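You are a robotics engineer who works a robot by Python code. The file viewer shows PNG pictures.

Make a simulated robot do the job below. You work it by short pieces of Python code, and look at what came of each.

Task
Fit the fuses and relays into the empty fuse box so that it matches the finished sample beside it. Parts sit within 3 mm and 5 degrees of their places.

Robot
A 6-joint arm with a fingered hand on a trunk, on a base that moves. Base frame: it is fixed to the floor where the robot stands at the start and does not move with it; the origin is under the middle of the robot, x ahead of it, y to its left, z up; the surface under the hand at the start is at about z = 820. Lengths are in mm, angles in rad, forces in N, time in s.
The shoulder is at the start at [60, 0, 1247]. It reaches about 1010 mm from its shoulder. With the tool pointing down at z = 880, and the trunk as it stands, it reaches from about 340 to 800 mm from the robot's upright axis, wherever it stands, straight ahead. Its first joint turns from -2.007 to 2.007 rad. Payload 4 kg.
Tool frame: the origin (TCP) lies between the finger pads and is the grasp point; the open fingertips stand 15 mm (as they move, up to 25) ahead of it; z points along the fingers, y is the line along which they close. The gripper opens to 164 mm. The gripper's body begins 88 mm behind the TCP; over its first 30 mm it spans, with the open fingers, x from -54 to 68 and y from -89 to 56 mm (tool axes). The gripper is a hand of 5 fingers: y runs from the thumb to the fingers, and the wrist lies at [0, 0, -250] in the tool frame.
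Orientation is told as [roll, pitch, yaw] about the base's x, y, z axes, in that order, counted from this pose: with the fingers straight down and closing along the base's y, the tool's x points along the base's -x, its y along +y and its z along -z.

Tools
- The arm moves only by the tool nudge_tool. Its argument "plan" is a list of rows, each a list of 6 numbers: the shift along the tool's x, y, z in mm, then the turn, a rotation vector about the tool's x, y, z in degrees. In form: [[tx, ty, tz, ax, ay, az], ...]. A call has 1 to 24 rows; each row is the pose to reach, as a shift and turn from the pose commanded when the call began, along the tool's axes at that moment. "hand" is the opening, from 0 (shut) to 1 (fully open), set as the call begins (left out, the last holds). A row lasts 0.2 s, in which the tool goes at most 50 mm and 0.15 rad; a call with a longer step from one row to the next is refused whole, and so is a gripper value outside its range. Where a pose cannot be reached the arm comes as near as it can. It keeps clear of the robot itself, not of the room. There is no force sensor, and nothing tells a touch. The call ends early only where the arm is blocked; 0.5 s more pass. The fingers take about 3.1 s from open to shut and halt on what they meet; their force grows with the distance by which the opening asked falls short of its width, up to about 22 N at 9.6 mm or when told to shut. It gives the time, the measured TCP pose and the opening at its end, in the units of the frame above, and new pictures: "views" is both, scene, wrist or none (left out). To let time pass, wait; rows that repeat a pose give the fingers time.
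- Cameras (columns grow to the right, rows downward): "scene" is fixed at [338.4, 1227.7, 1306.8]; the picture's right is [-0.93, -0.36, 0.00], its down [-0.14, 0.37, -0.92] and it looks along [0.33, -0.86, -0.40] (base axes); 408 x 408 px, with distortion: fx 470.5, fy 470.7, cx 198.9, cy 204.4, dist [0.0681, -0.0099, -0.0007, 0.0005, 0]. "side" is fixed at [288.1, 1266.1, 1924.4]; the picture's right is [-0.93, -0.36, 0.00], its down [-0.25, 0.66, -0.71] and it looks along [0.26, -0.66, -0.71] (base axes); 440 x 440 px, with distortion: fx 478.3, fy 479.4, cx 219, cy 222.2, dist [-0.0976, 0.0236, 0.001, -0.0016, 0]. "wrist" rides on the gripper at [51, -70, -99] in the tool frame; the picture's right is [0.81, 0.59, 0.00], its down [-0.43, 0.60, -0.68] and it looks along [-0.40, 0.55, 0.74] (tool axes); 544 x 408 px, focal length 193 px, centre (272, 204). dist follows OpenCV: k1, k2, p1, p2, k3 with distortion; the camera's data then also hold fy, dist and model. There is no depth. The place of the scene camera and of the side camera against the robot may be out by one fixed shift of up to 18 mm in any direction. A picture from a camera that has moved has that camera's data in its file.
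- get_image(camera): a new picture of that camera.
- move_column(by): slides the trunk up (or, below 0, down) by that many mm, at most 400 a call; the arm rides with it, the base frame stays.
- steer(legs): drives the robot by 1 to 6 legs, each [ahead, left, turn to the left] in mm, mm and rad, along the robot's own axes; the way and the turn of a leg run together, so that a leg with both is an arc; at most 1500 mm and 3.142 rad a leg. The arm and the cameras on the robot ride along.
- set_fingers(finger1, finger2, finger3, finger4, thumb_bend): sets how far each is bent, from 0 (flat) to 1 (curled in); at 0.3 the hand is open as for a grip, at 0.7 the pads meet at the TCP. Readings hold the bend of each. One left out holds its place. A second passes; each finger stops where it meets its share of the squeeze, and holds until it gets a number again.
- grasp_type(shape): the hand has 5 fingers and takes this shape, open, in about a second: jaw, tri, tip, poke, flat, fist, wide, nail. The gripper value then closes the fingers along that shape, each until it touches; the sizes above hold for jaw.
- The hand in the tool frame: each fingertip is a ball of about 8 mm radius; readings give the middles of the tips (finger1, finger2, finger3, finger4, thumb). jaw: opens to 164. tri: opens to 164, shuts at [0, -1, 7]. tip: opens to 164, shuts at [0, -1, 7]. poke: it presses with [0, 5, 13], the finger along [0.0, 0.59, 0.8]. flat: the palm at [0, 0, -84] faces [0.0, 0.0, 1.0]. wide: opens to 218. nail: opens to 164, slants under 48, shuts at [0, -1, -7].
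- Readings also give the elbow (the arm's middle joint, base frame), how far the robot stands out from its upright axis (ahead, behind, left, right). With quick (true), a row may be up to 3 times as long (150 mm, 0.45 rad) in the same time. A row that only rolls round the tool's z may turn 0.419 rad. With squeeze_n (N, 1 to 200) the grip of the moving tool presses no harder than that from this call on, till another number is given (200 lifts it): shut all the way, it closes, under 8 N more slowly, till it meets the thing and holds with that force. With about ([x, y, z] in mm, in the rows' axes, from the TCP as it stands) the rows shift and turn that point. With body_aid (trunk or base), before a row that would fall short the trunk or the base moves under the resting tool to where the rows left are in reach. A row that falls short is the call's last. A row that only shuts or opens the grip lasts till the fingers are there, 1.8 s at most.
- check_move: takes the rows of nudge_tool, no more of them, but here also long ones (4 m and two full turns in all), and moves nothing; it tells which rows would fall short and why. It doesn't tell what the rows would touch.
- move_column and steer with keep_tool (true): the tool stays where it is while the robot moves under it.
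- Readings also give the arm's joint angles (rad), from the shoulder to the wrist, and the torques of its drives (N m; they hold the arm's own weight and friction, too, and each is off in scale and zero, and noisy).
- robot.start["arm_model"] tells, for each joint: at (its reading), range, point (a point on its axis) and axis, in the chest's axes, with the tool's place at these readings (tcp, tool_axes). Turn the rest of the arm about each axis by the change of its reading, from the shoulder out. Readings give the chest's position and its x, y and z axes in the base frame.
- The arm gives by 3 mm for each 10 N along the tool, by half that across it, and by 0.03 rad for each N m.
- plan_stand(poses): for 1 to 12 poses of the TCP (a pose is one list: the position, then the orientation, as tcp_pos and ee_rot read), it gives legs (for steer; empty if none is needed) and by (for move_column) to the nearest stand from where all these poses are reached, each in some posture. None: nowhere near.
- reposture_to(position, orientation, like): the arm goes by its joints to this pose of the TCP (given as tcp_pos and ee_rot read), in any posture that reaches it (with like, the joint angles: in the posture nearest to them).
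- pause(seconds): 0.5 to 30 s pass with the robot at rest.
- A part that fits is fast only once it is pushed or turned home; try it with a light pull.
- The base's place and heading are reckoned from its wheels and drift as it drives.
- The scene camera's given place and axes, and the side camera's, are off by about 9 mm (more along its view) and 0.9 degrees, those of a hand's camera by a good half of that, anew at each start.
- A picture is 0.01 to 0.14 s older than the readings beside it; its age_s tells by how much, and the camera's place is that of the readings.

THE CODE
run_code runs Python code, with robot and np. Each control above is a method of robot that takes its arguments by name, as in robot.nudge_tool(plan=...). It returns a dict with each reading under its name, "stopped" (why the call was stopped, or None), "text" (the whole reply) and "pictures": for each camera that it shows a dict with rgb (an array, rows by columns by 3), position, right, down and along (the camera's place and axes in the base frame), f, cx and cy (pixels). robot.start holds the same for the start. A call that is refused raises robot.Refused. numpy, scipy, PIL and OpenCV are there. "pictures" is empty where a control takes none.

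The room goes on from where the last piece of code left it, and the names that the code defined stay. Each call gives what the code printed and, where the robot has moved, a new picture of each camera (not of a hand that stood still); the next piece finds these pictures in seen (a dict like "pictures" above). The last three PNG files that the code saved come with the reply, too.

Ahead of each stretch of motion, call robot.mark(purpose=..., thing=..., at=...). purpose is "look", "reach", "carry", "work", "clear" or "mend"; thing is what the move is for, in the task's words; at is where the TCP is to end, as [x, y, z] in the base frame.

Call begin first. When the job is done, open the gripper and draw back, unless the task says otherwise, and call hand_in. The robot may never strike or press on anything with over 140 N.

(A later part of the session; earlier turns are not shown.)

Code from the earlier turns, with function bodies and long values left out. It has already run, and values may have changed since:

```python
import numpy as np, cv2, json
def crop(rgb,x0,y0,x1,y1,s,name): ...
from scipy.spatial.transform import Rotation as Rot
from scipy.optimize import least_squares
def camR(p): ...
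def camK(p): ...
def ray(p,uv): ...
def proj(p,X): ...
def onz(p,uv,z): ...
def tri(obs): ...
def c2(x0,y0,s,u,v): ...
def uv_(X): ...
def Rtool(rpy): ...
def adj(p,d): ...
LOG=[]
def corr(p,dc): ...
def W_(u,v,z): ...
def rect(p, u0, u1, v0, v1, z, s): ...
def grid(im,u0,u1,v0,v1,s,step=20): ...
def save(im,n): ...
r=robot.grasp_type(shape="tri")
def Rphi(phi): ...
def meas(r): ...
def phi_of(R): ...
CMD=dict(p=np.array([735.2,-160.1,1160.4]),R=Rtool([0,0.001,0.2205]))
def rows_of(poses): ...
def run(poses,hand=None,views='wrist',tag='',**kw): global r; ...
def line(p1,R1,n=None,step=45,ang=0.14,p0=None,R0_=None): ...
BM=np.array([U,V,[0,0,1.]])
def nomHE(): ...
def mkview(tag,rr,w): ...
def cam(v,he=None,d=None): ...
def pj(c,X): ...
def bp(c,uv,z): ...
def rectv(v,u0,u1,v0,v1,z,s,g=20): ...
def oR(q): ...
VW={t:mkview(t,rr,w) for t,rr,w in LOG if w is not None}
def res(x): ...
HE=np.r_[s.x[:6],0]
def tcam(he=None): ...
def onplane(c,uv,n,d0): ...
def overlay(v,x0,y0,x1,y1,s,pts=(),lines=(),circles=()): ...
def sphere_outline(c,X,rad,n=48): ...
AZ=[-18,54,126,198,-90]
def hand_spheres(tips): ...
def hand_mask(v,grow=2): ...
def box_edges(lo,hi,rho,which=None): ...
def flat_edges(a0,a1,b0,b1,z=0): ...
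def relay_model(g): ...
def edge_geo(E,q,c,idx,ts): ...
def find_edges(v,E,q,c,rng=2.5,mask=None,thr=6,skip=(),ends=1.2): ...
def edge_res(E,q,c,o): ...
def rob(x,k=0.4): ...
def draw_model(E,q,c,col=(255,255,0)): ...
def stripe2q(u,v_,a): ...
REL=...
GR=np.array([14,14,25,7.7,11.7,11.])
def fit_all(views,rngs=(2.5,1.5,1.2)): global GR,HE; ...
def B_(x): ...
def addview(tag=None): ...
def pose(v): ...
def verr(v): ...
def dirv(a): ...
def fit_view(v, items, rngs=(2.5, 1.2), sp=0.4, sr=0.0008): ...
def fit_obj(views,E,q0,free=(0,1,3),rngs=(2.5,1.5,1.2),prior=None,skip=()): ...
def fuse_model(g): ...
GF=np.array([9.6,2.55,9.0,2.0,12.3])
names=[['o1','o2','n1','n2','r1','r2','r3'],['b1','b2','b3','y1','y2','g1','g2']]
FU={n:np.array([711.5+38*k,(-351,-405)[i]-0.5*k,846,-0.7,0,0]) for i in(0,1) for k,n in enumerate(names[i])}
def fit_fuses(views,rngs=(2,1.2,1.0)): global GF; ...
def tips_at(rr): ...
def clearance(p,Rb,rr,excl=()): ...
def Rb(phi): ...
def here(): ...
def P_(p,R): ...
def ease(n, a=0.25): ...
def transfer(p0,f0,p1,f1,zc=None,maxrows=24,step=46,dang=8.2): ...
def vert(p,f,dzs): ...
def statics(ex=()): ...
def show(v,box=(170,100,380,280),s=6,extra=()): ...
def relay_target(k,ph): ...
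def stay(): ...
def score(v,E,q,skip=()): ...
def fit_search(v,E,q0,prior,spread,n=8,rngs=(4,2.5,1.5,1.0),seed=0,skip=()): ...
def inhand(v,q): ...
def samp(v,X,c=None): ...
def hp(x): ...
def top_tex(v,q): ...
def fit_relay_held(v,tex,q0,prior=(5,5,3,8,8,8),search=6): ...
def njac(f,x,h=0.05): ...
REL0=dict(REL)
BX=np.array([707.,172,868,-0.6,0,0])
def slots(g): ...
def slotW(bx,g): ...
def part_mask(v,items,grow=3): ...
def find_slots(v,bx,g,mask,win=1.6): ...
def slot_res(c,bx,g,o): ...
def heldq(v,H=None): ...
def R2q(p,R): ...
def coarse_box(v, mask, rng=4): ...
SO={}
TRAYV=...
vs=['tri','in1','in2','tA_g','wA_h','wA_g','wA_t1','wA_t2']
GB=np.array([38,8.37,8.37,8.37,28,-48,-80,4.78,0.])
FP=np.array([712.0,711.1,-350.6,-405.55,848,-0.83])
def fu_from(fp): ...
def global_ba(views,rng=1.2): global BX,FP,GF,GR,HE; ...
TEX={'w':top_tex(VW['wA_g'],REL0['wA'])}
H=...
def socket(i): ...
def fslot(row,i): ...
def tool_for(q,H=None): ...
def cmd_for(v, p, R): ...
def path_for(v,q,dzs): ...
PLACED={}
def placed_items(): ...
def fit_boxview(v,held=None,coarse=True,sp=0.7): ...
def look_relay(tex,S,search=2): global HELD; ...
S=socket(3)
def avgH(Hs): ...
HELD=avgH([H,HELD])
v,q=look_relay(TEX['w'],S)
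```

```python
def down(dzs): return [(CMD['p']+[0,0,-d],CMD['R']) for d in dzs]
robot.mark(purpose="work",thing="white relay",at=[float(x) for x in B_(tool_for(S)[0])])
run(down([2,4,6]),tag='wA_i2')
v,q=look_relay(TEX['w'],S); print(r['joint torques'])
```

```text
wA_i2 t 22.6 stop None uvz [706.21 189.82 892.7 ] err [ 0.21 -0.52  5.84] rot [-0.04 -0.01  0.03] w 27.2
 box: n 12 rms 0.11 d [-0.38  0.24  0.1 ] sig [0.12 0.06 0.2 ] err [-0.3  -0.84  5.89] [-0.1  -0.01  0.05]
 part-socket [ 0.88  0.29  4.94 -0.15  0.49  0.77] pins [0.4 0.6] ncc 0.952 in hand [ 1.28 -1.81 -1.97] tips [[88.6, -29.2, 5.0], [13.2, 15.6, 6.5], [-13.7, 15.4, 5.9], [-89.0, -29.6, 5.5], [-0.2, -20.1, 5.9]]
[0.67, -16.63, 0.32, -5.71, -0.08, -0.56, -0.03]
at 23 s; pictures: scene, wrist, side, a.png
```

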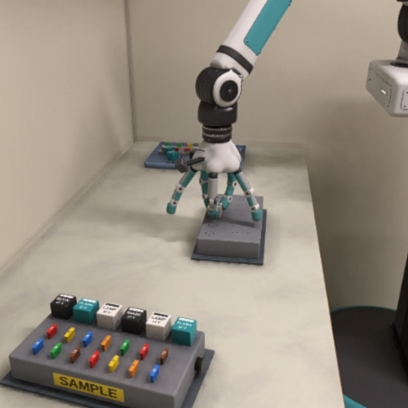

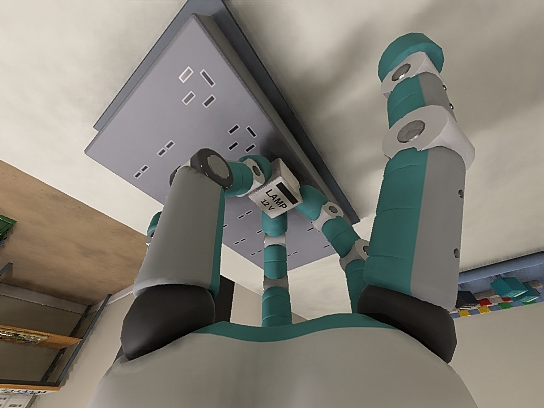

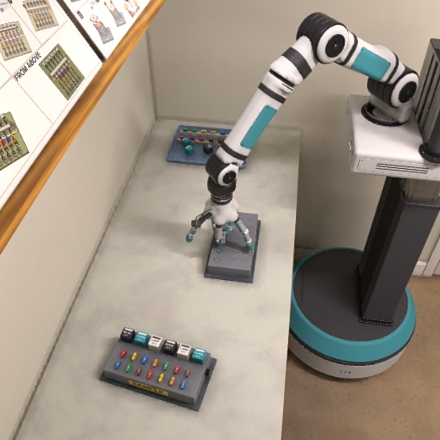

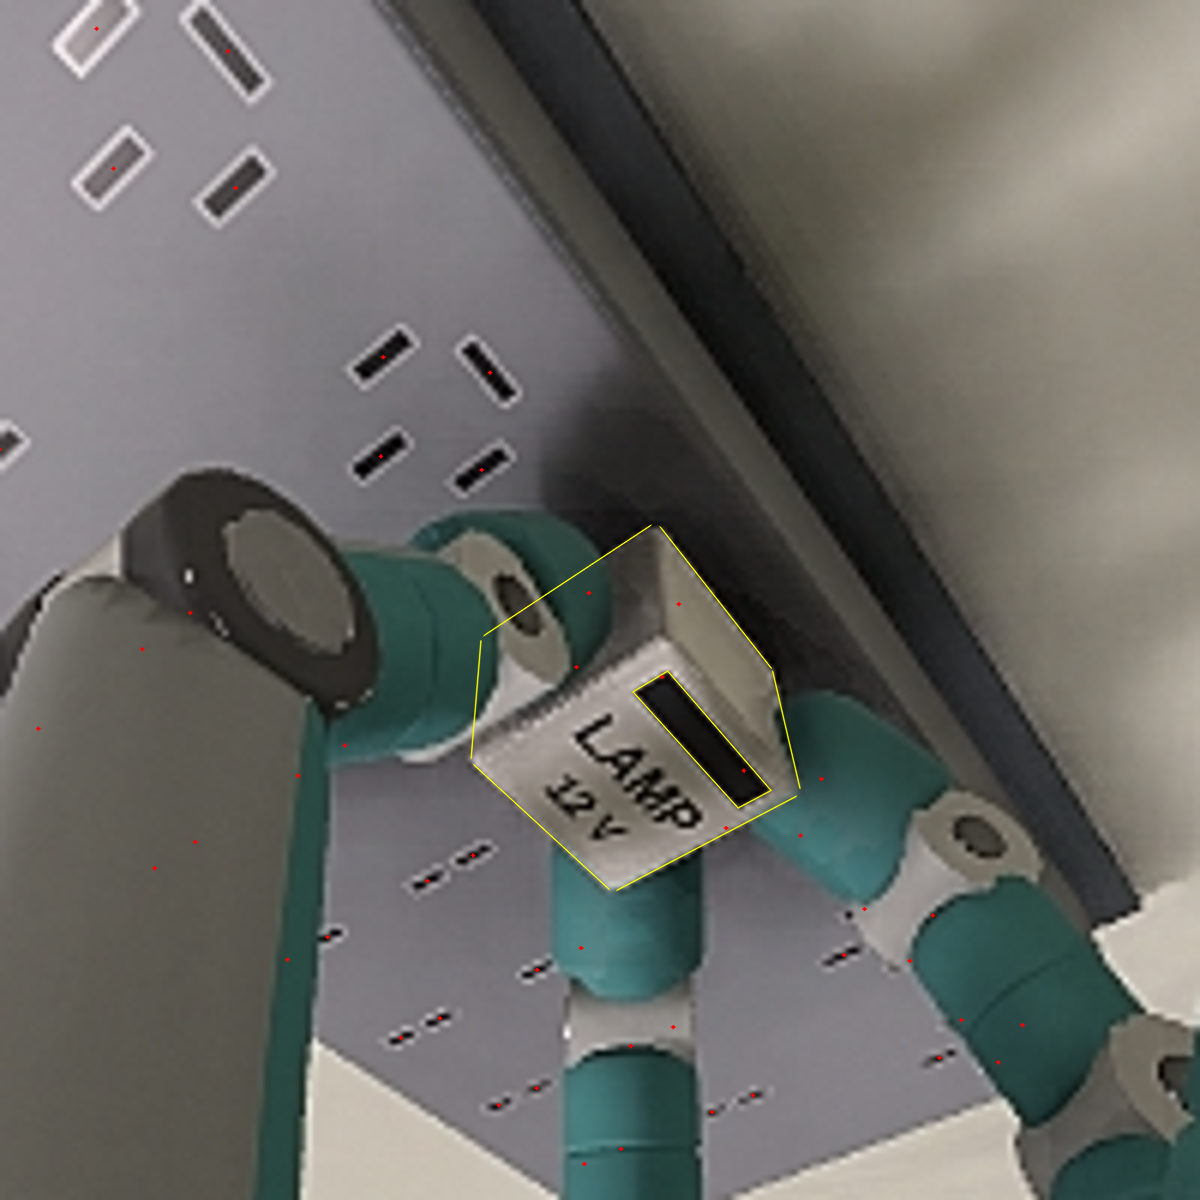

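```python
run([(CMD['p']+B_([-0.08*d,-0.05*d,-d]),CMD['R']) for d in(3,6,8.5,10.5)],tag='wA_i3')
v,q=look_relay(TEX['w'],S); print(r['joint torques'])
```

```text
wA_i3 t 23.8 stop None uvz [706.58 190.55 885.4 ] err [1.42 0.74 9.04] rot [ 0.08 -0.24  0.03] w 28.0
 box: n 12 rms 0.12 d [-1.56 -0.01  0.51] sig [0.12 0.06 0.19] err [ 0.05  0.22 10.36] [-0.02 -0.19  0.02]
 part-socket [ 0.15  0.36  0.15 -0.1   0.22 -0.27] pins [0.32 0.5 ] ncc 0.960 in hand [ 1.08 -1.33 -3.2 ] tips [[88.6, -29.2, 5.0], [11.4, 16.6, 5.5], [-12.8, 16.5, 6.3], [-89.0, -29.6, 5.5], [-0.2, -20.1, 5.9]]
[1.79, -12.65, 0.27, -2.73, -0.61, -0.26, 0.0]
at 24 s; pictures: scene, wrist, side, a.png
```

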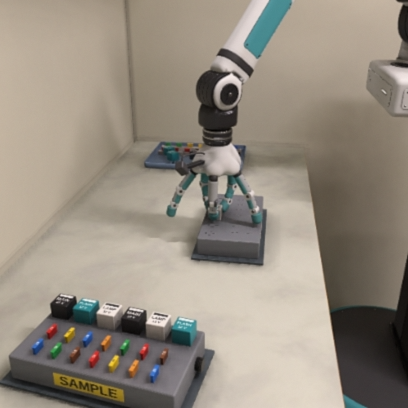

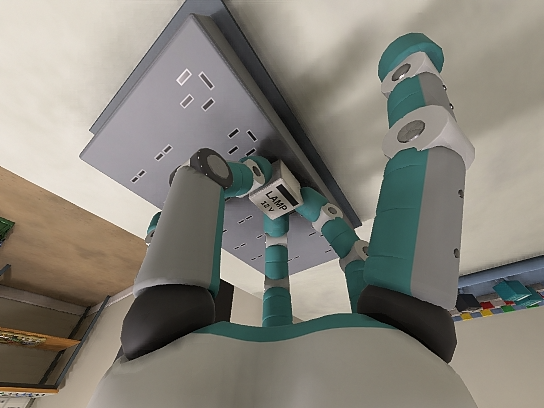

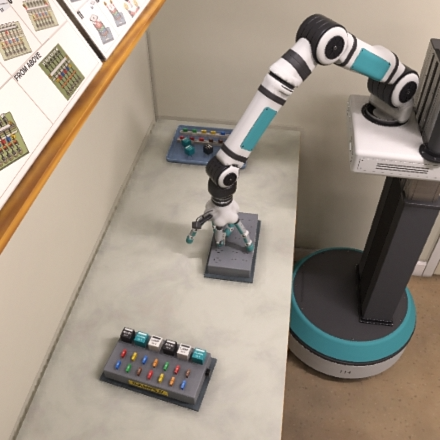

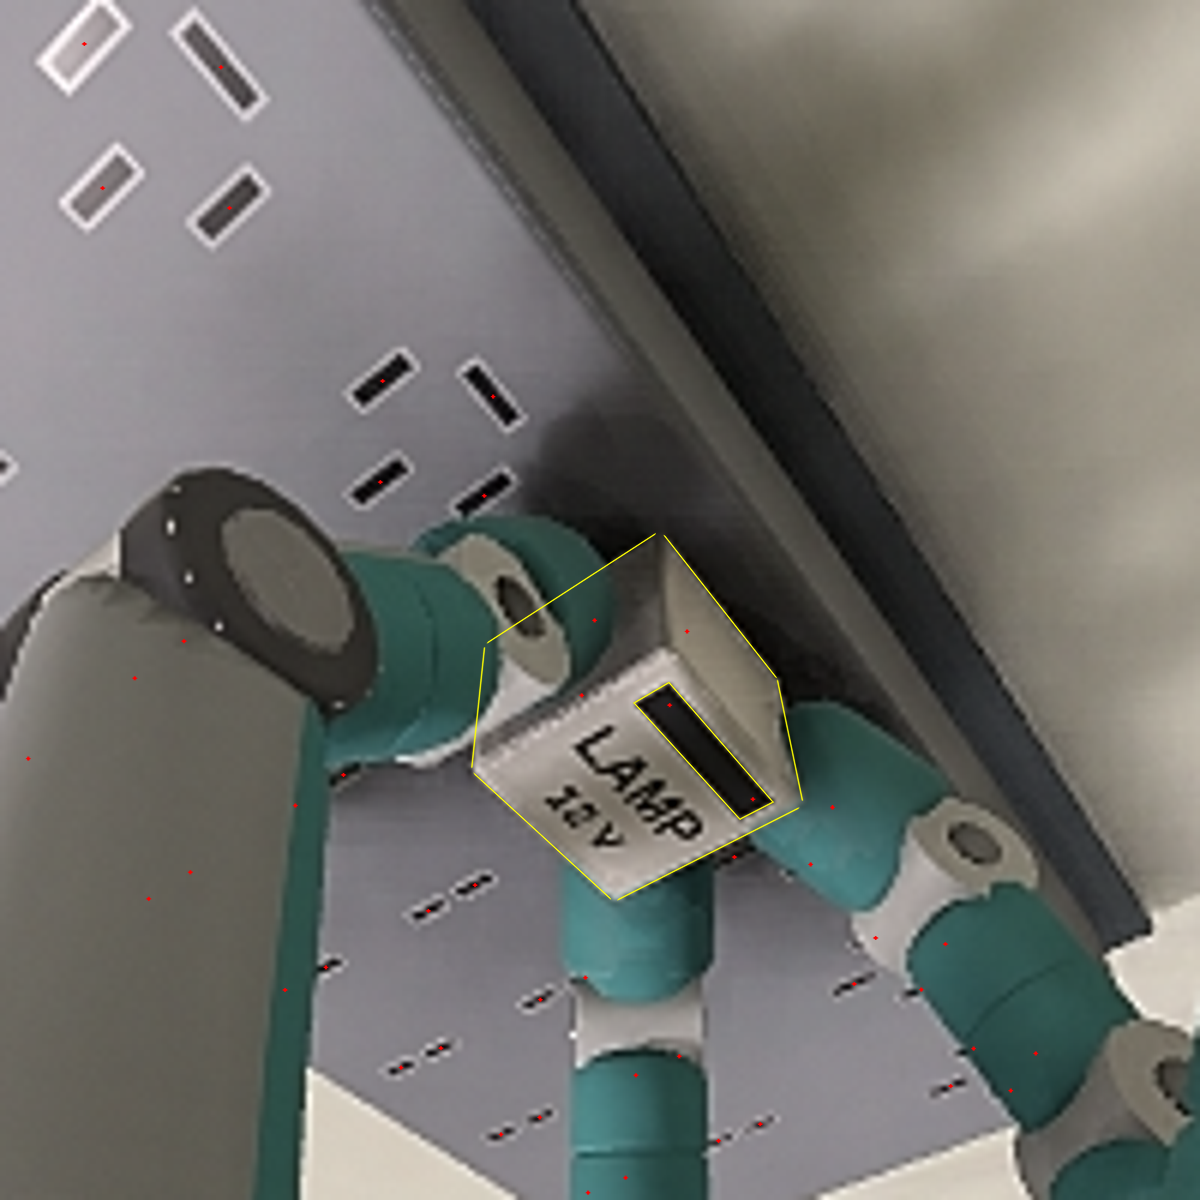

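```python
run(down([1.5,3]),tag='wA_i4')
v,q=look_relay(TEX['w'],S); print(r['joint torques'])
```

```text
wA_i4 t 24.5 stop None uvz [705.53 191.81 884.6 ] err [ 0.37  2.   11.24] rot [ 0.19 -0.12  0.03] w 28.6
 box: n 11 rms 0.18 d [-0.54 -0.26  0.29] sig [0.13 0.06 0.21] err [-0.32  1.16 11.4 ] [ 0.13 -0.08  0.05]
 part-socket [ 0.11  0.47  0.1   0.11  0.23 -0.26] pins [0.27 0.61] ncc 0.959 in hand [ 1.42 -0.48 -5.09] tips [[88.6, -29.2, 5.0], [8.2, 18.0, 5.5], [-11.3, 18.1, 6.5], [-89.0, -29.6, 5.5], [0.2, -18.2, 5.0]]
[2.24, -9.8, 0.36, -1.06, -0.63, -0.05, 0.02]
at 24 s; pictures: scene, wrist, side, a.png
```

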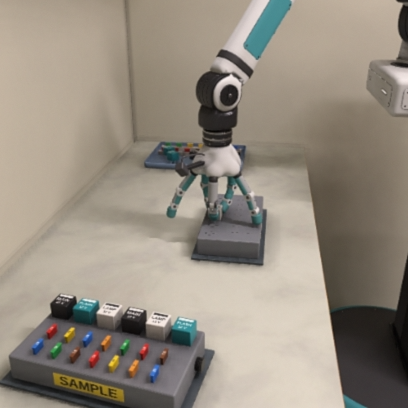

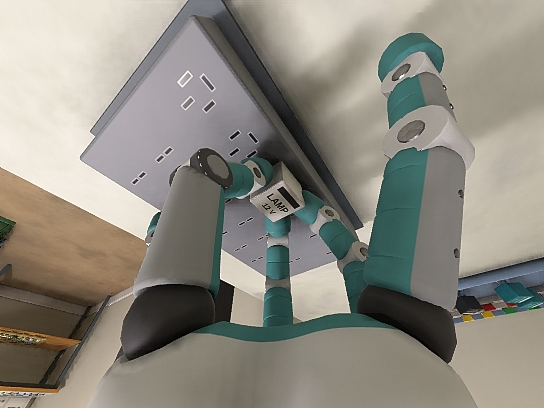

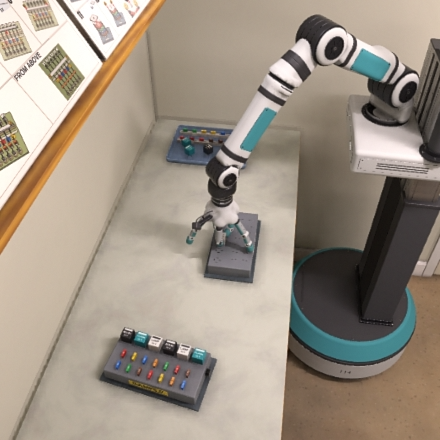

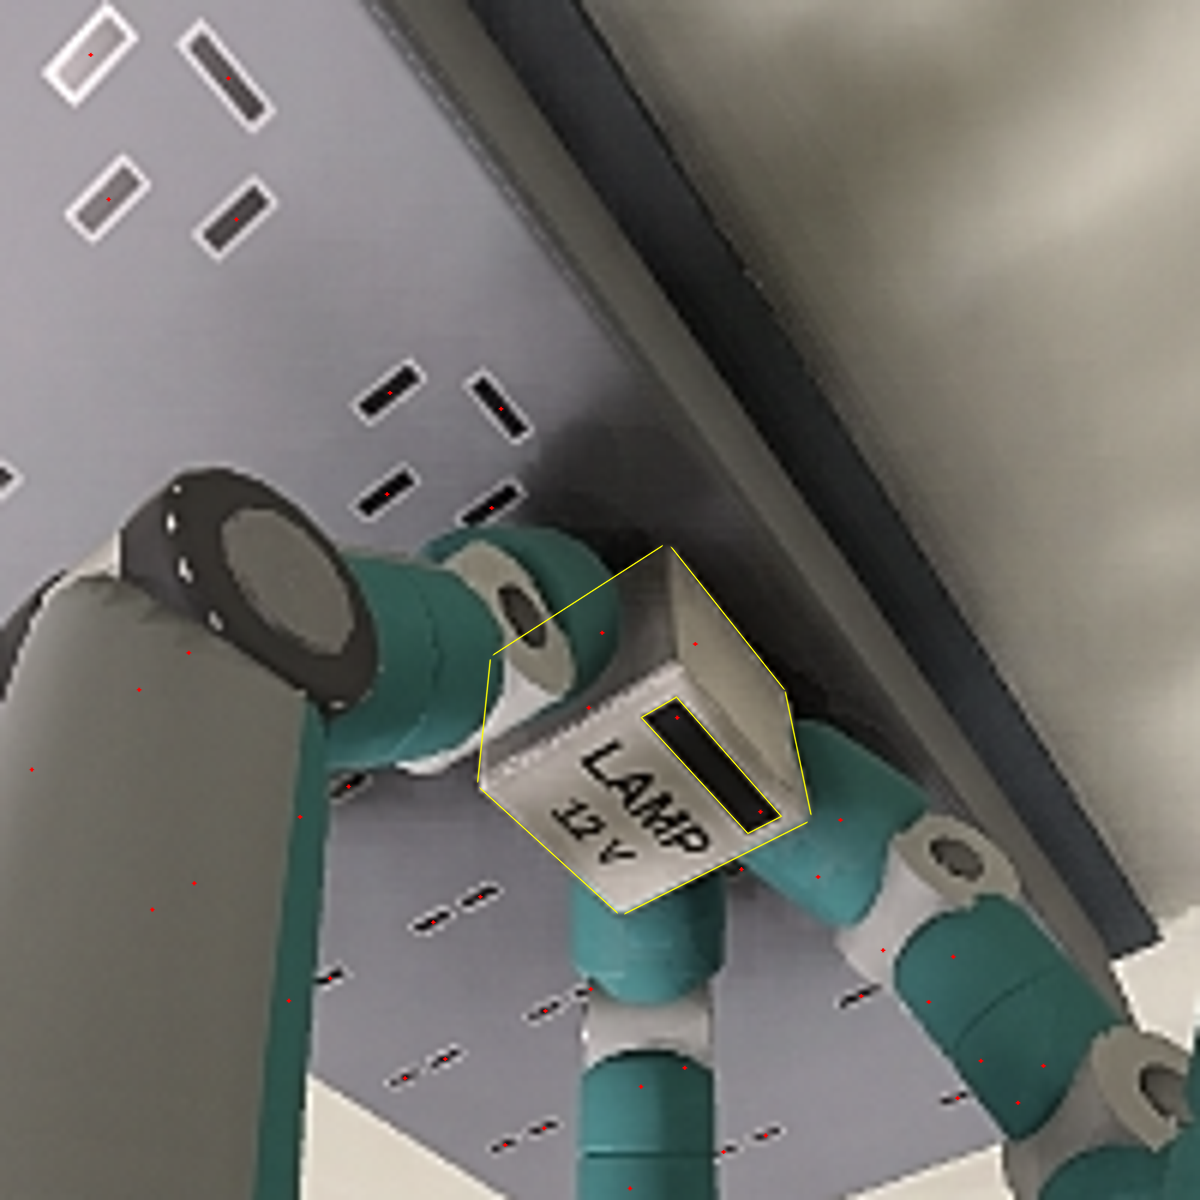

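```python
run([(CMD['p']+B_([0.06*d,0.04*d,d]),CMD['R']) for d in(6,12,15.5)],tag='wA_u')
v,q=look_relay(TEX['w'],S,search=3); print(r['joint torques'])
```

```text
wA_u t 25.3 stop None uvz [704.83 190.95 887.  ] err [-1.26  0.51 -1.86] rot [ 0.08  0.16 -0.02] w 26.8
 box: n 13 rms 0.15 d [ 0.07  0.01 -0.31] sig [0.12 0.06 0.19] err [-0.95 -0.24 -1.87] [0.03 0.17 0.07]
 part-socket [ 0.1   0.46  0.16 -0.08 -0.15 -0.29] pins [0.29 0.36] ncc 0.958 in hand [ 1.07 -1.27 -2.95] tips [[88.6, -29.2, 5.0], [7.4, 17.2, 4.5], [-7.5, 17.5, 4.4], [-89.0, -29.6, 5.5], [0.0, -19.5, 6.5]]
[1.56, -26.11, 0.44, -7.87, -0.6, 0.59, 0.02]
at 25 s; pictures: scene, wrist, side, a.png
```

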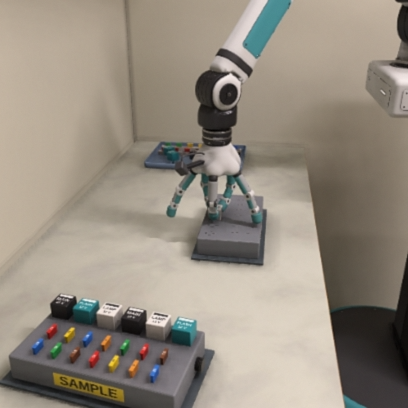

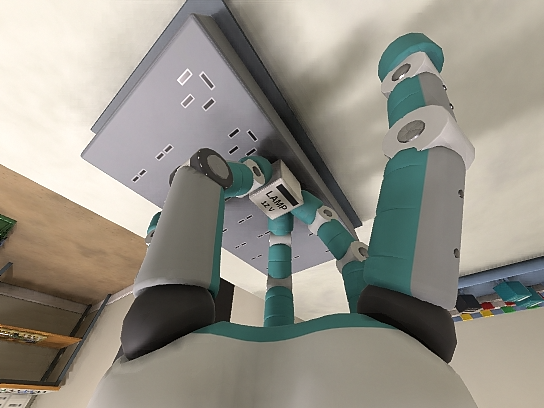

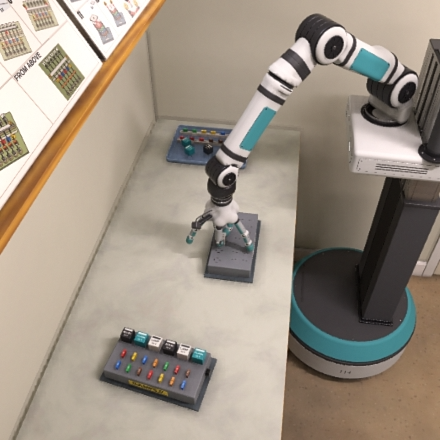

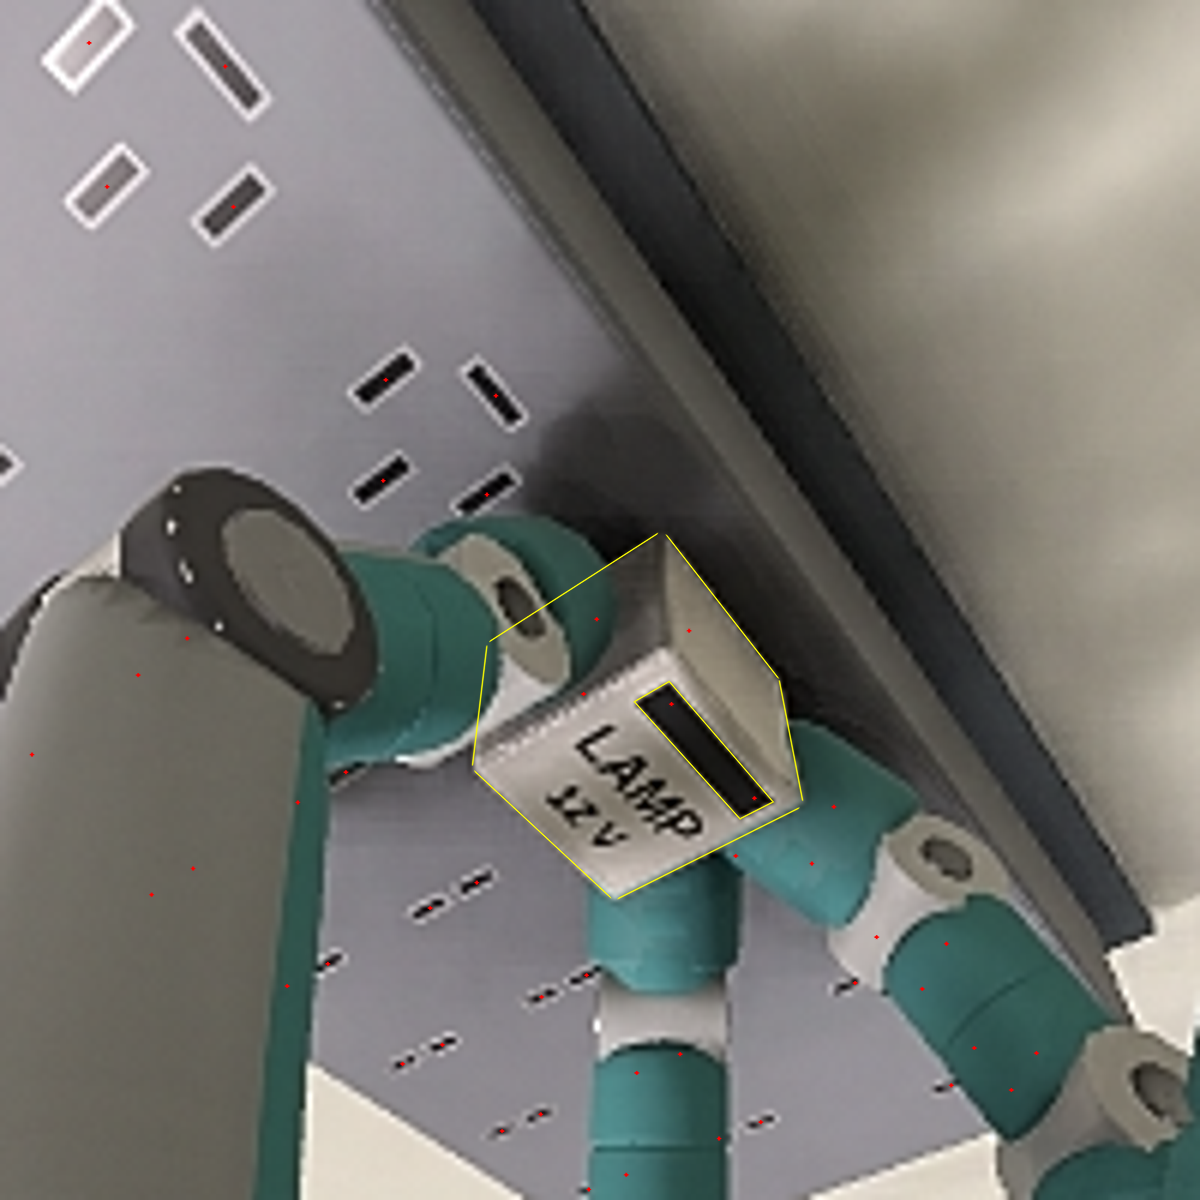

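```python
PLACED['R3']=('R',q.copy()); q3=q.copy()
def relay_target(k,ph):
    q=REL[k]; a=q[3]+ph; return q[:3]+1.8*dirv(a)+[0,0,0],a
ERR=np.array([-0.8,-1.2,0.5]); p,f=here()
robot.mark(purpose="clear",thing="white relay",at=[float(x) for x in B_(p+[0,0,25])])
run(stay()+down([-8,-25]),hand=0.28,tag='wA_r'); print(r['fingertips'])
T,a=relay_target('tB',90); p,f=here()
robot.mark(purpose="reach",thing="teal relay",at=[float(x) for x in B_(T)])
run(transfer(p,f,T+[0,0,26],a,zc=925),tag='tB_h'); print(r['fingertips'])
def look_tray(k,T,box=(120,70,400,290),s=5):
    v=addview(); v['mask0']=v['mask']
    n=fit_view(v,statics(),sp=0.7)
    E=relay_model(GR) if k in REL else fuse_model(GF); q0=REL[k] if k in REL else FU[k]
    out=fit_obj([v],E,q0,rngs=(2,1.2))
    print(' tray',n,'d',v['d'][:3],'err',*verr(v),'tool-T',pose(v)[0]-T,'| part moved',(out[0]-q0)[[0,1,3]],out[1:3],'score %.0f'%score(v,E,out[0]))
    save(show(v,box,s),'a.png'); return v,out[0]
v,q=look_tray('tB',T)
```

```text
wA_r t 27.4 stop None uvz [705.53 189.05 915.4 ] err [-0.56 -1.39  1.54] rot [-0.15  0.11 -0.03] w 45.4
[[112.6, -36.9, -11.7], [17.8, 24.9, 7.3], [-17.3, 25.0, 7.6], [-109.1, -35.0, -6.6], [-0.3, -30.7, 6.8]]
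tB_h t 32.0 stop None uvz [ 894.95 -268.19  884.7 ] err [-0.87 -1.    0.52] rot [-0.29  0.29 -0.01] w 45.4
[[112.6, -36.9, -11.7], [17.8, 24.9, 7.3], [-17.3, 25.0, 7.6], [-109.1, -35.0, -6.6], [-0.3, -30.7, 6.8]]
 tray (511, np.float64(0.21396667410690695)) d [-0.27 -0.42 -0.1 ] err [-0.55 -0.99  1.15] [-0.32  0.21  0.02] tool-T [ 0.25  0.21 26.65] | part moved [ 0.02 -0.1   0.66] (94, 0.15) score 71
at 32 s; pictures: scene, wrist, side, a.png
```

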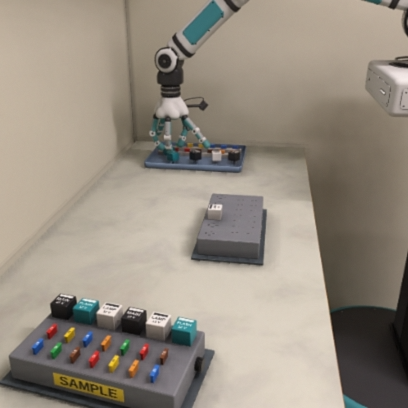

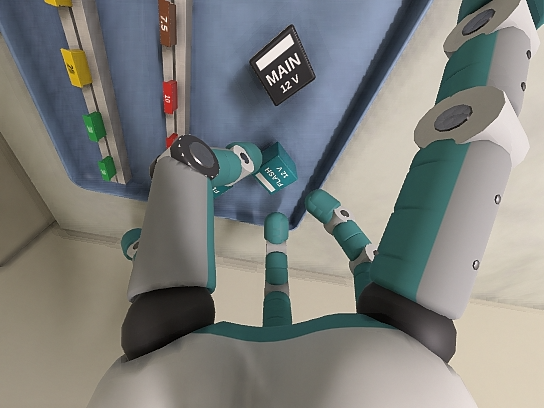

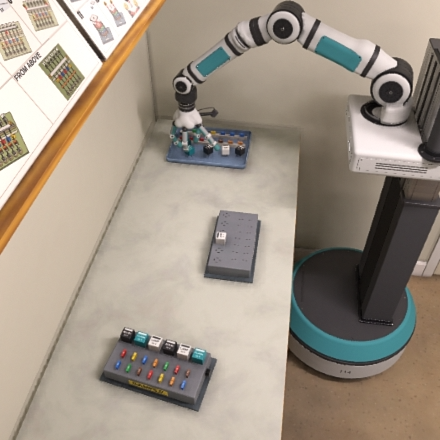

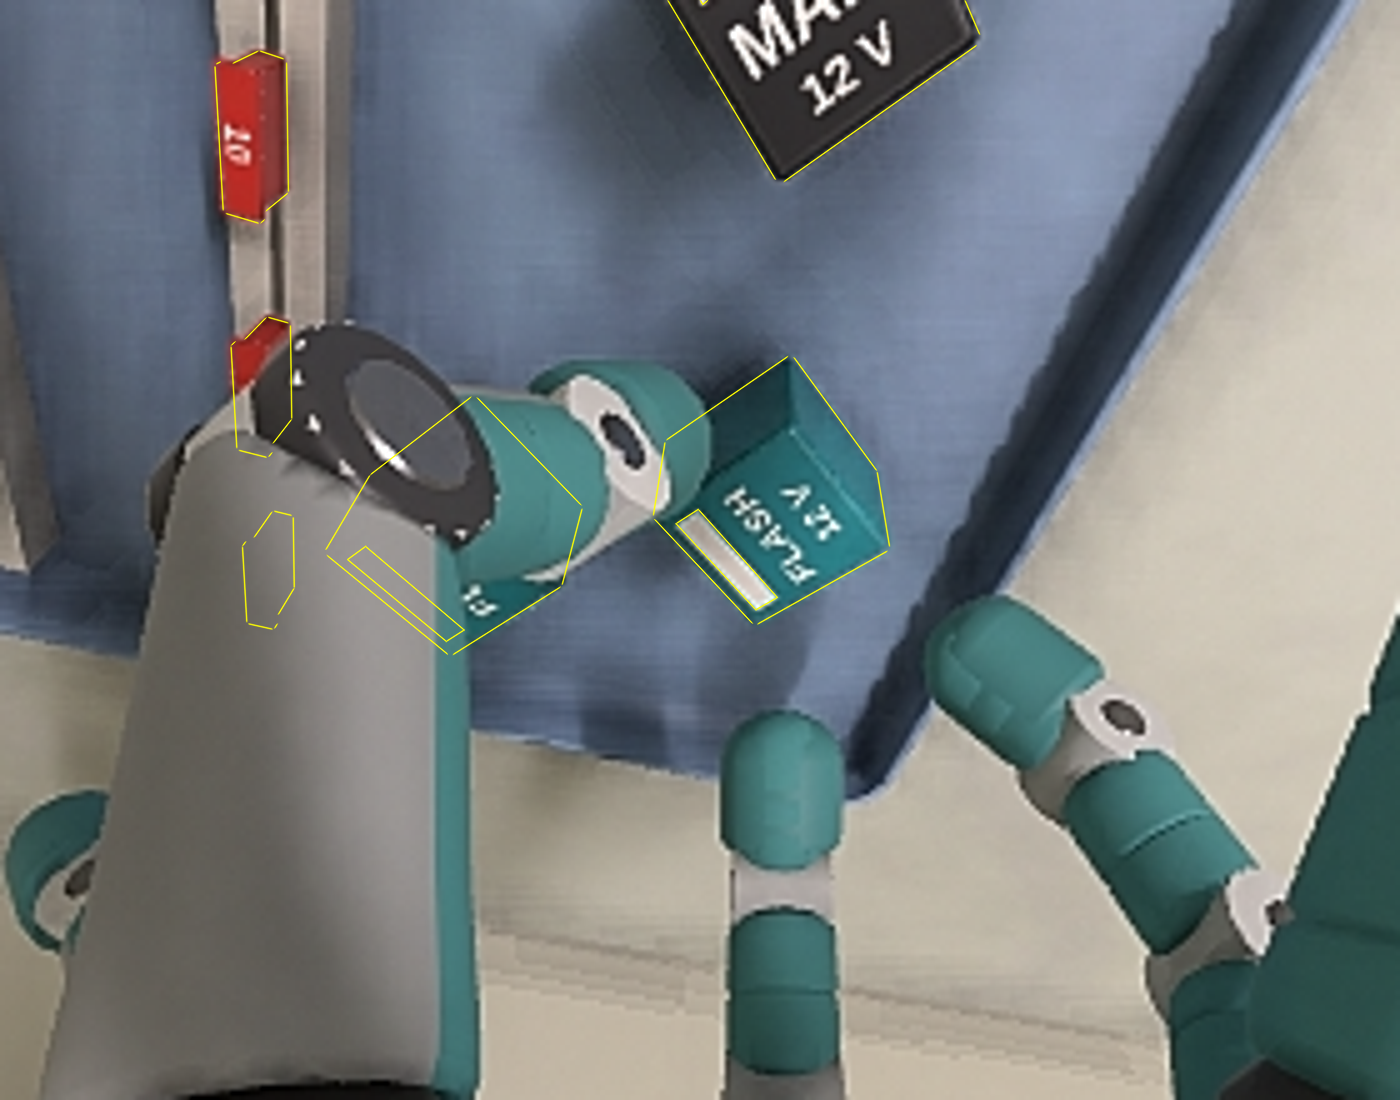

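```python
def spare_clear(p,Rb_):
    out={}
    for t in [(110.8,-35.9,-9.3),(104.5,-34.2,-2.7),(97,-31.5,2),(88.6,-29.2,5)]:
        for sx in(1,-1):
            X=Rb_@(np.array(t)*[sx,1,1])+p
            for k,q in list(REL.items())+list(FU.items())+[(k,q) for k,(kk,q) in PLACED.items()]:
                h=np.array([GR[0],GR[1],GR[2]/2]) if (k in REL or k[0]=='R') else np.array([GF[0],GF[1],GF[4]/2])
                d=np.linalg.norm(np.maximum(np.abs((X-q[:3])@oR(q)+[0,0,h[2]])-h,0))-9.5
                if d<6: out.setdefault(k,[]).append((t[2],round(float(d),1)))
    return out
print(clearance(T,Rb(a),31,excl=['tB']),spare_clear(T,Rb(a)))
ERR=verr(v)[0]
run(vert(T,a,[19,11,4,0]),tag='tB_g')
v,q=look_tray('tB',T)
```

```text
{} {'r3': [(2, 0.6), (5, -1.0)]}
tB_g t 33.1 stop None uvz [ 895.44 -268.3   858.1 ] err [-0.14 -0.9   0.57] rot [-0.22  0.38 -0.01] w 45.4
 tray (616, np.float64(0.2311940977003764)) d [-0.14 -0.19  0.03] err [-0.14 -0.88  0.73] [-0.32  0.29  0.02] tool-T [ 0.41  0.11 -0.41] | part moved [0.16 0.01 0.94] (100, 0.22) score 62
at 33 s; pictures: scene, wrist, side, a.png
```

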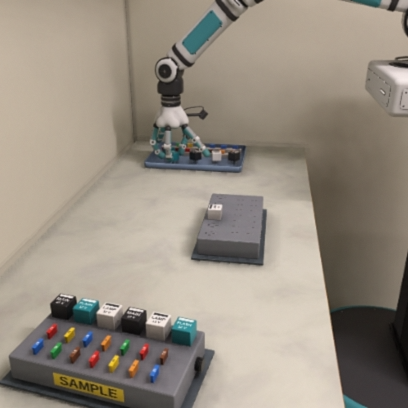

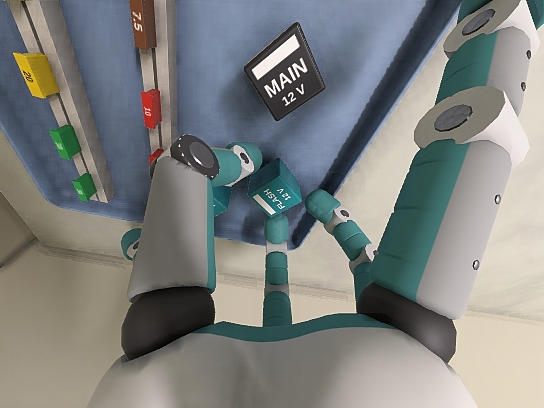

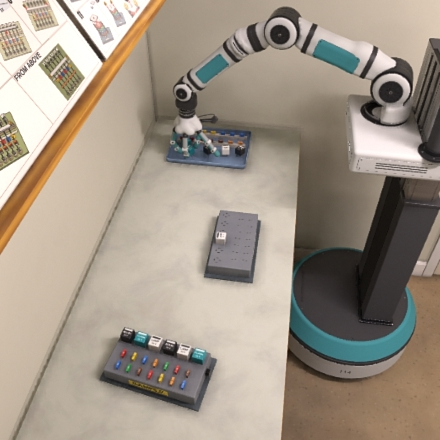

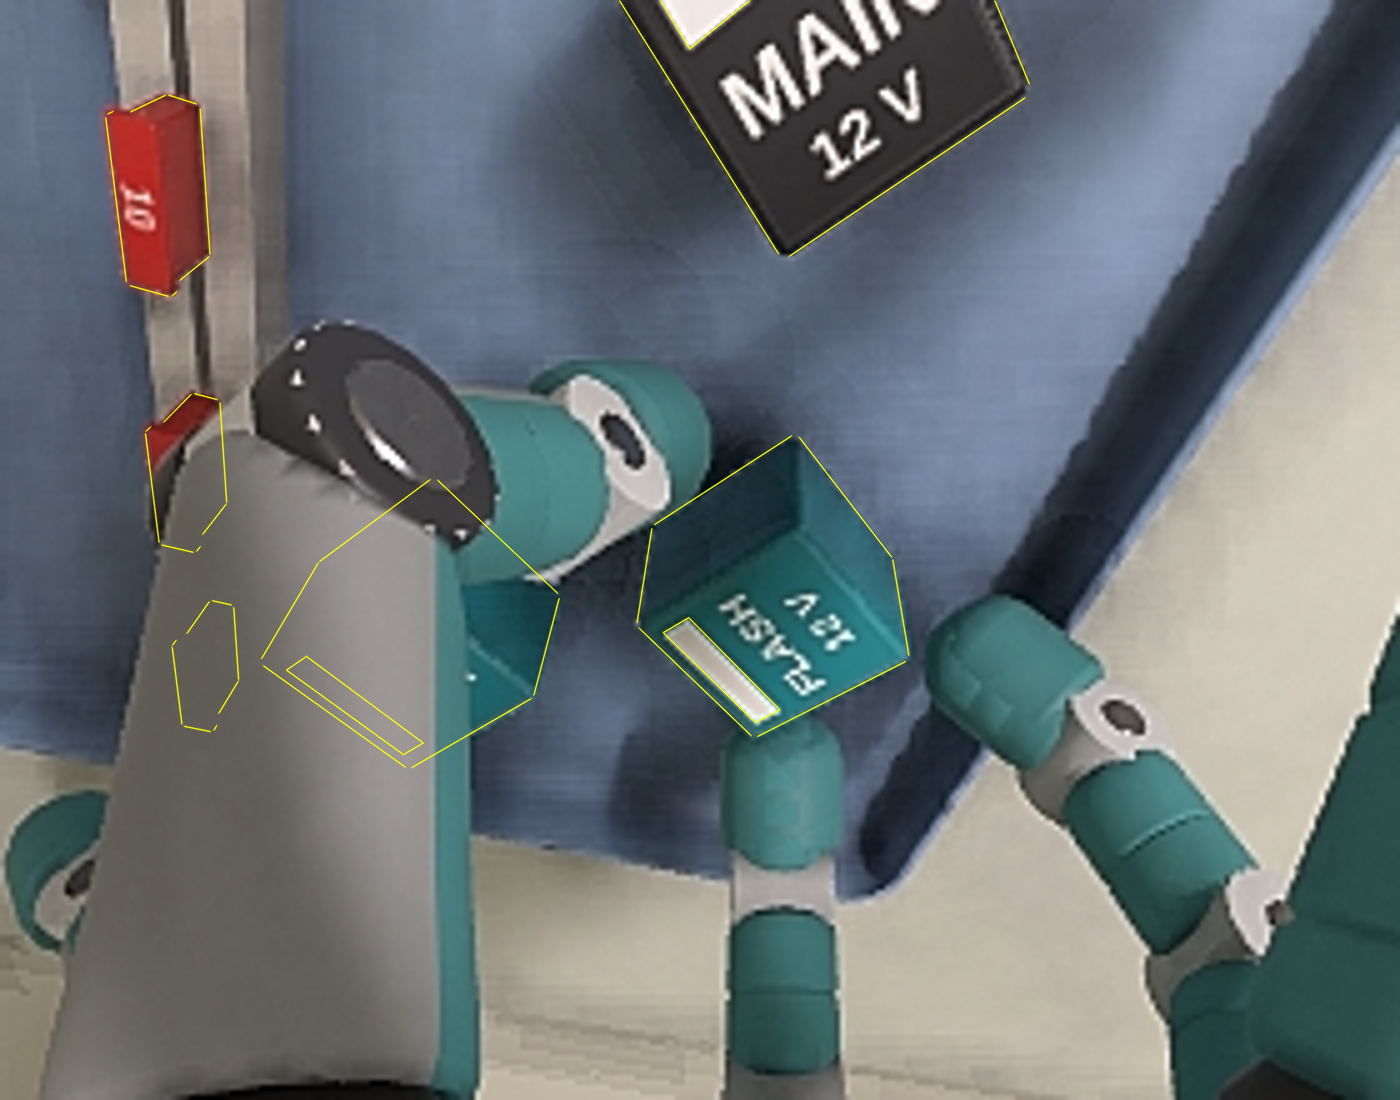

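```python
TEX['t']=top_tex(v,REL['tB']); HELD=inhand(v,REL['tB']); TRAYV['tB_g']=dict(REL); TRAYV['tB_h']=TRAYV['tB_g']
run(stay(),hand=0.10,tag='tB_c'); print(r['fingertips'],r['bend'])
v=addview(); fit_view(v,statics(['tB']),sp=0.7)
out=fit_relay_held(v,TEX['t'],REL['tB'],search=4); HELD=inhand(v,out[0]); print(out[0]-REL['tB'],out[1:3],HELD[0])
save(overlay(v,220,130,330,250,8,[],draw_model(relay_model(GR),out[0],cam(v))),'a.png')
```

```text
tB_c t 34.4 stop None uvz [ 895.22 -268.35  858.3 ] err [-0.36 -0.95  0.77] rot [-0.29  0.29 -0.01] w 28.9
[[102.8, -33.2, -1.4], [10.8, 17.7, 6.9], [-9.8, 17.0, 5.7], [-100.8, -32.8, -0.7], [-0.1, -20.7, 5.4]] [0.15, 0.64, 0.65, 0.16, 0.63]
[ 0.34 -0.12  1.6  -0.49  1.11 -0.35] (0.984509289264679, 33.189977905199136) [-0.18 -1.94 -1.68]
at 34 s; pictures: scene, wrist, side, a.png
```

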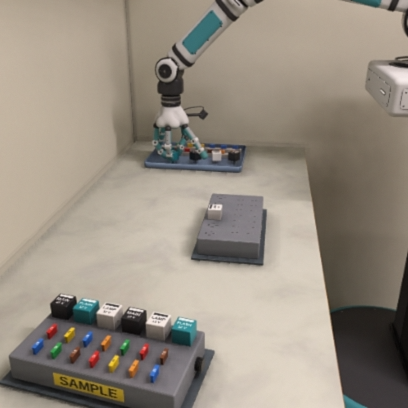

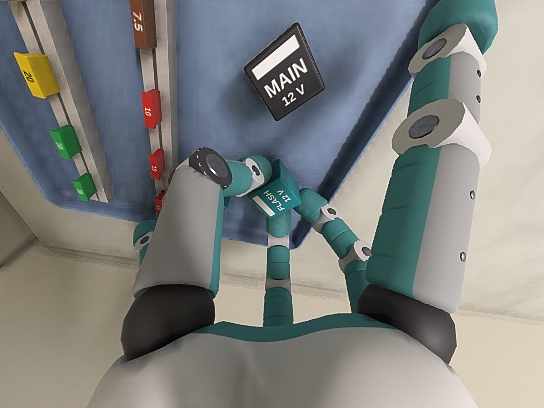

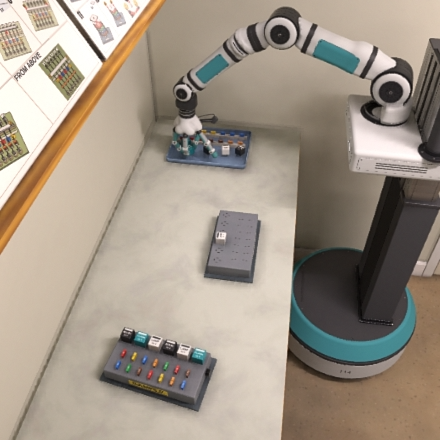

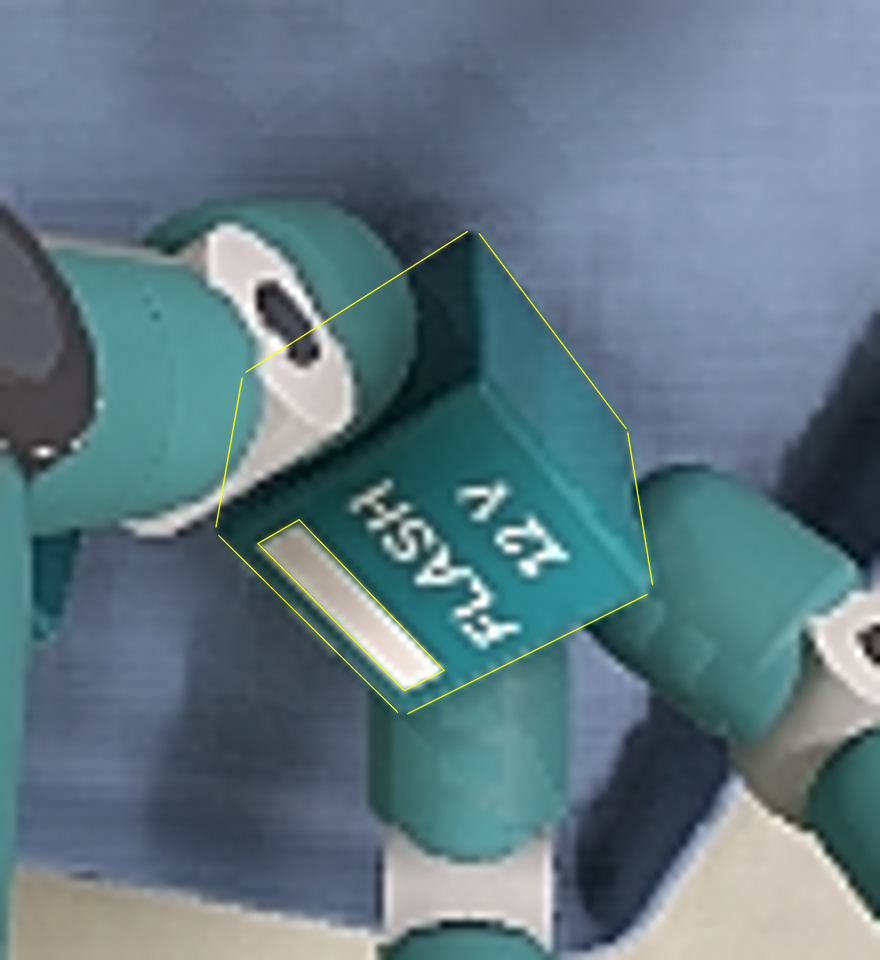

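```python
del REL['tB']
def carry(S,dz,thing,zc,tag,lift=(8,25)):
    global ERR
    ERR=np.array([-0.8,-1.2,1.0]); p,f=here()
    pt,Rt_=tool_for(S+[0,0,dz,0,0,0]); Rt_=BM.T@Rt_; f1=phi_of(Rt_)
    f1=f1+360*round((f-f1)/360)
    robot.mark(purpose="carry",thing=thing,at=[float(x) for x in B_(tool_for(S)[0])])
    tr=transfer(p+[0,0,lift[-1]],f,pt,f1,zc=zc,maxrows=24-len(lift))
    tilt=Rot.from_matrix(Rt_@Rphi(f1).T).as_rotvec(); n=len(tr)
    tr=[(a,Rot.from_rotvec(tilt*(k+1)/n).as_matrix()@b) for k,(a,b) in enumerate(tr)]
    run(vert(p,f,lift)+tr,tag=tag)
S=socket(6)+[0.1,0.35,0,0,0,0]
carry(S,24,"teal relay",925,'tB_t'); print(r['bend'])
v,q=look_relay(TEX['t'],S,search=4)
```

```text
tB_t t 38.3 stop None uvz [706.2   78.33 909.3 ] err [-0.06 -2.16 -1.74] rot [-0.13  0.03  0.06] w 28.8
[0.27, 0.65, 0.65, 0.27, 0.63]
 box: n 6 rms 0.07 d [-0.24 -0.16 -0.25] sig [0.1  0.28 0.44] err [ 0.3  -1.69 -0.91] [-0.11  0.03  0.02]
 part-socket [ 1.37 -1.77 21.93 -0.01  0.28  0.89] pins [ 0.81 -1.59] ncc 0.976 in hand [-0.44 -3.21 -1.48] tips [[88.7, -28.9, 4.4], [12.4, 17.1, 6.1], [-10.9, 16.5, 5.5], [-88.7, -28.4, 4.8], [-1.1, -21.6, 6.1]]
at 38 s; pictures: scene, wrist, side, a.png
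```

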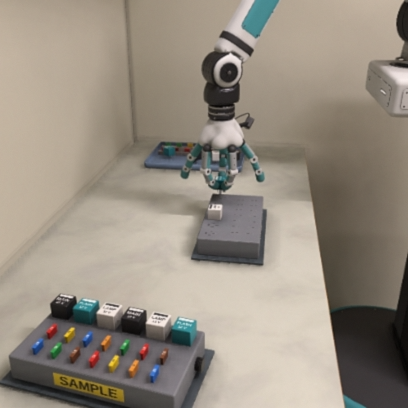

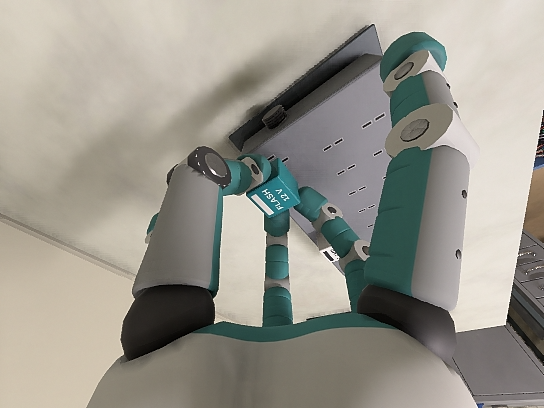

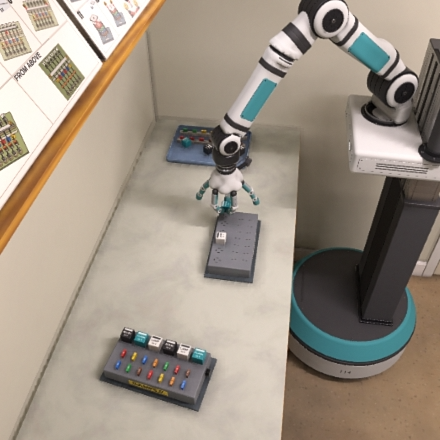

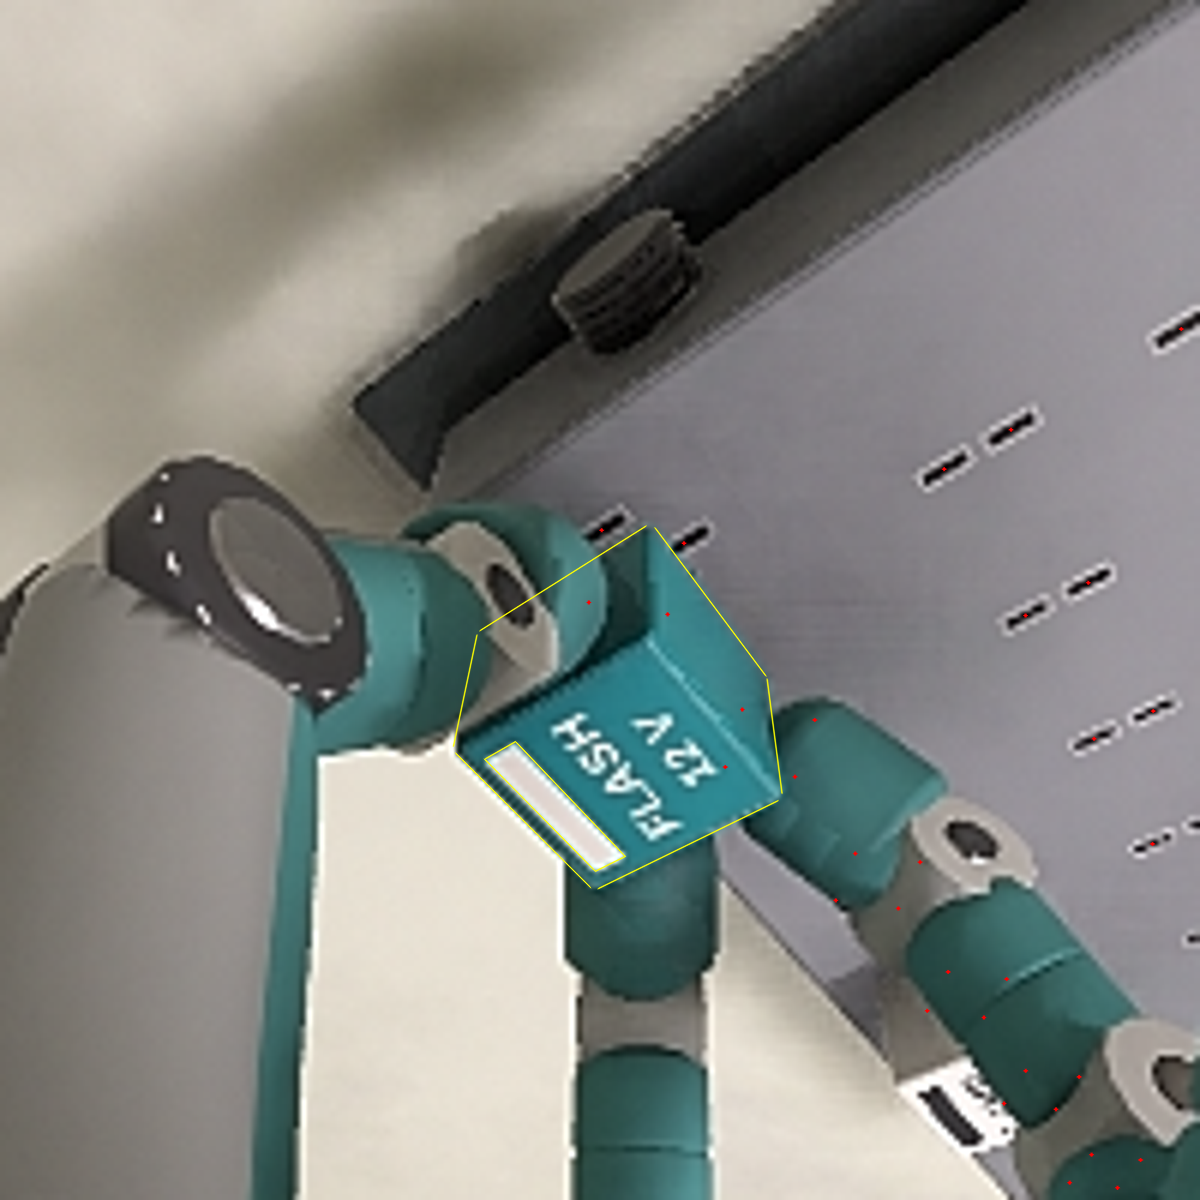

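```python
def hand_spheres(tips,grow=0):
    out=[]
    for az,t in zip(AZ,tips):
        e=np.array([np.cos(np.radians(az)),np.sin(np.radians(az)),0]); z=np.array([0,0,1.]); rr=t@e
        a1=np.radians(np.interp(rr,[8,20,30,90,118],[52,46,38,0,-45])); a2=np.radians(np.interp(rr,[8,20,30,90,118],[40,35,31,-18,-45]))
        t0=t+1.2*e; j1=t0+18*(np.sin(a1)*e-np.cos(a1)*z); j2=j1+31*(np.sin(a2)*e-np.cos(a2)*z); b=38*e-88*z
        for A,B,ra,rb in((t0,j1,9.5,10.5),(j1,j2,9.8,9.8),(j2,b,10.2,8.5)):
            for k in np.linspace(0,1,9): out.append((A+(B-A)*k,ra+(rb-ra)*k))
    return out
def mask_pts(m):
    cs,_=cv2.findContours(m.astype(np.uint8),cv2.RETR_LIST,cv2.CHAIN_APPROX_NONE); return [(q[0],(255,0,255)) for cc in cs for q in cc[::3]]
save(overlay(v,100,0,544,330,3,mask_pts(hand_mask(v,1))),'a.png')
save(overlay(VW['tB_g'],100,0,544,330,3,mask_pts(hand_mask(VW['tB_g'],1))),'b.png')
```

```text
at 38 s; pictures: a.png, b.png
```

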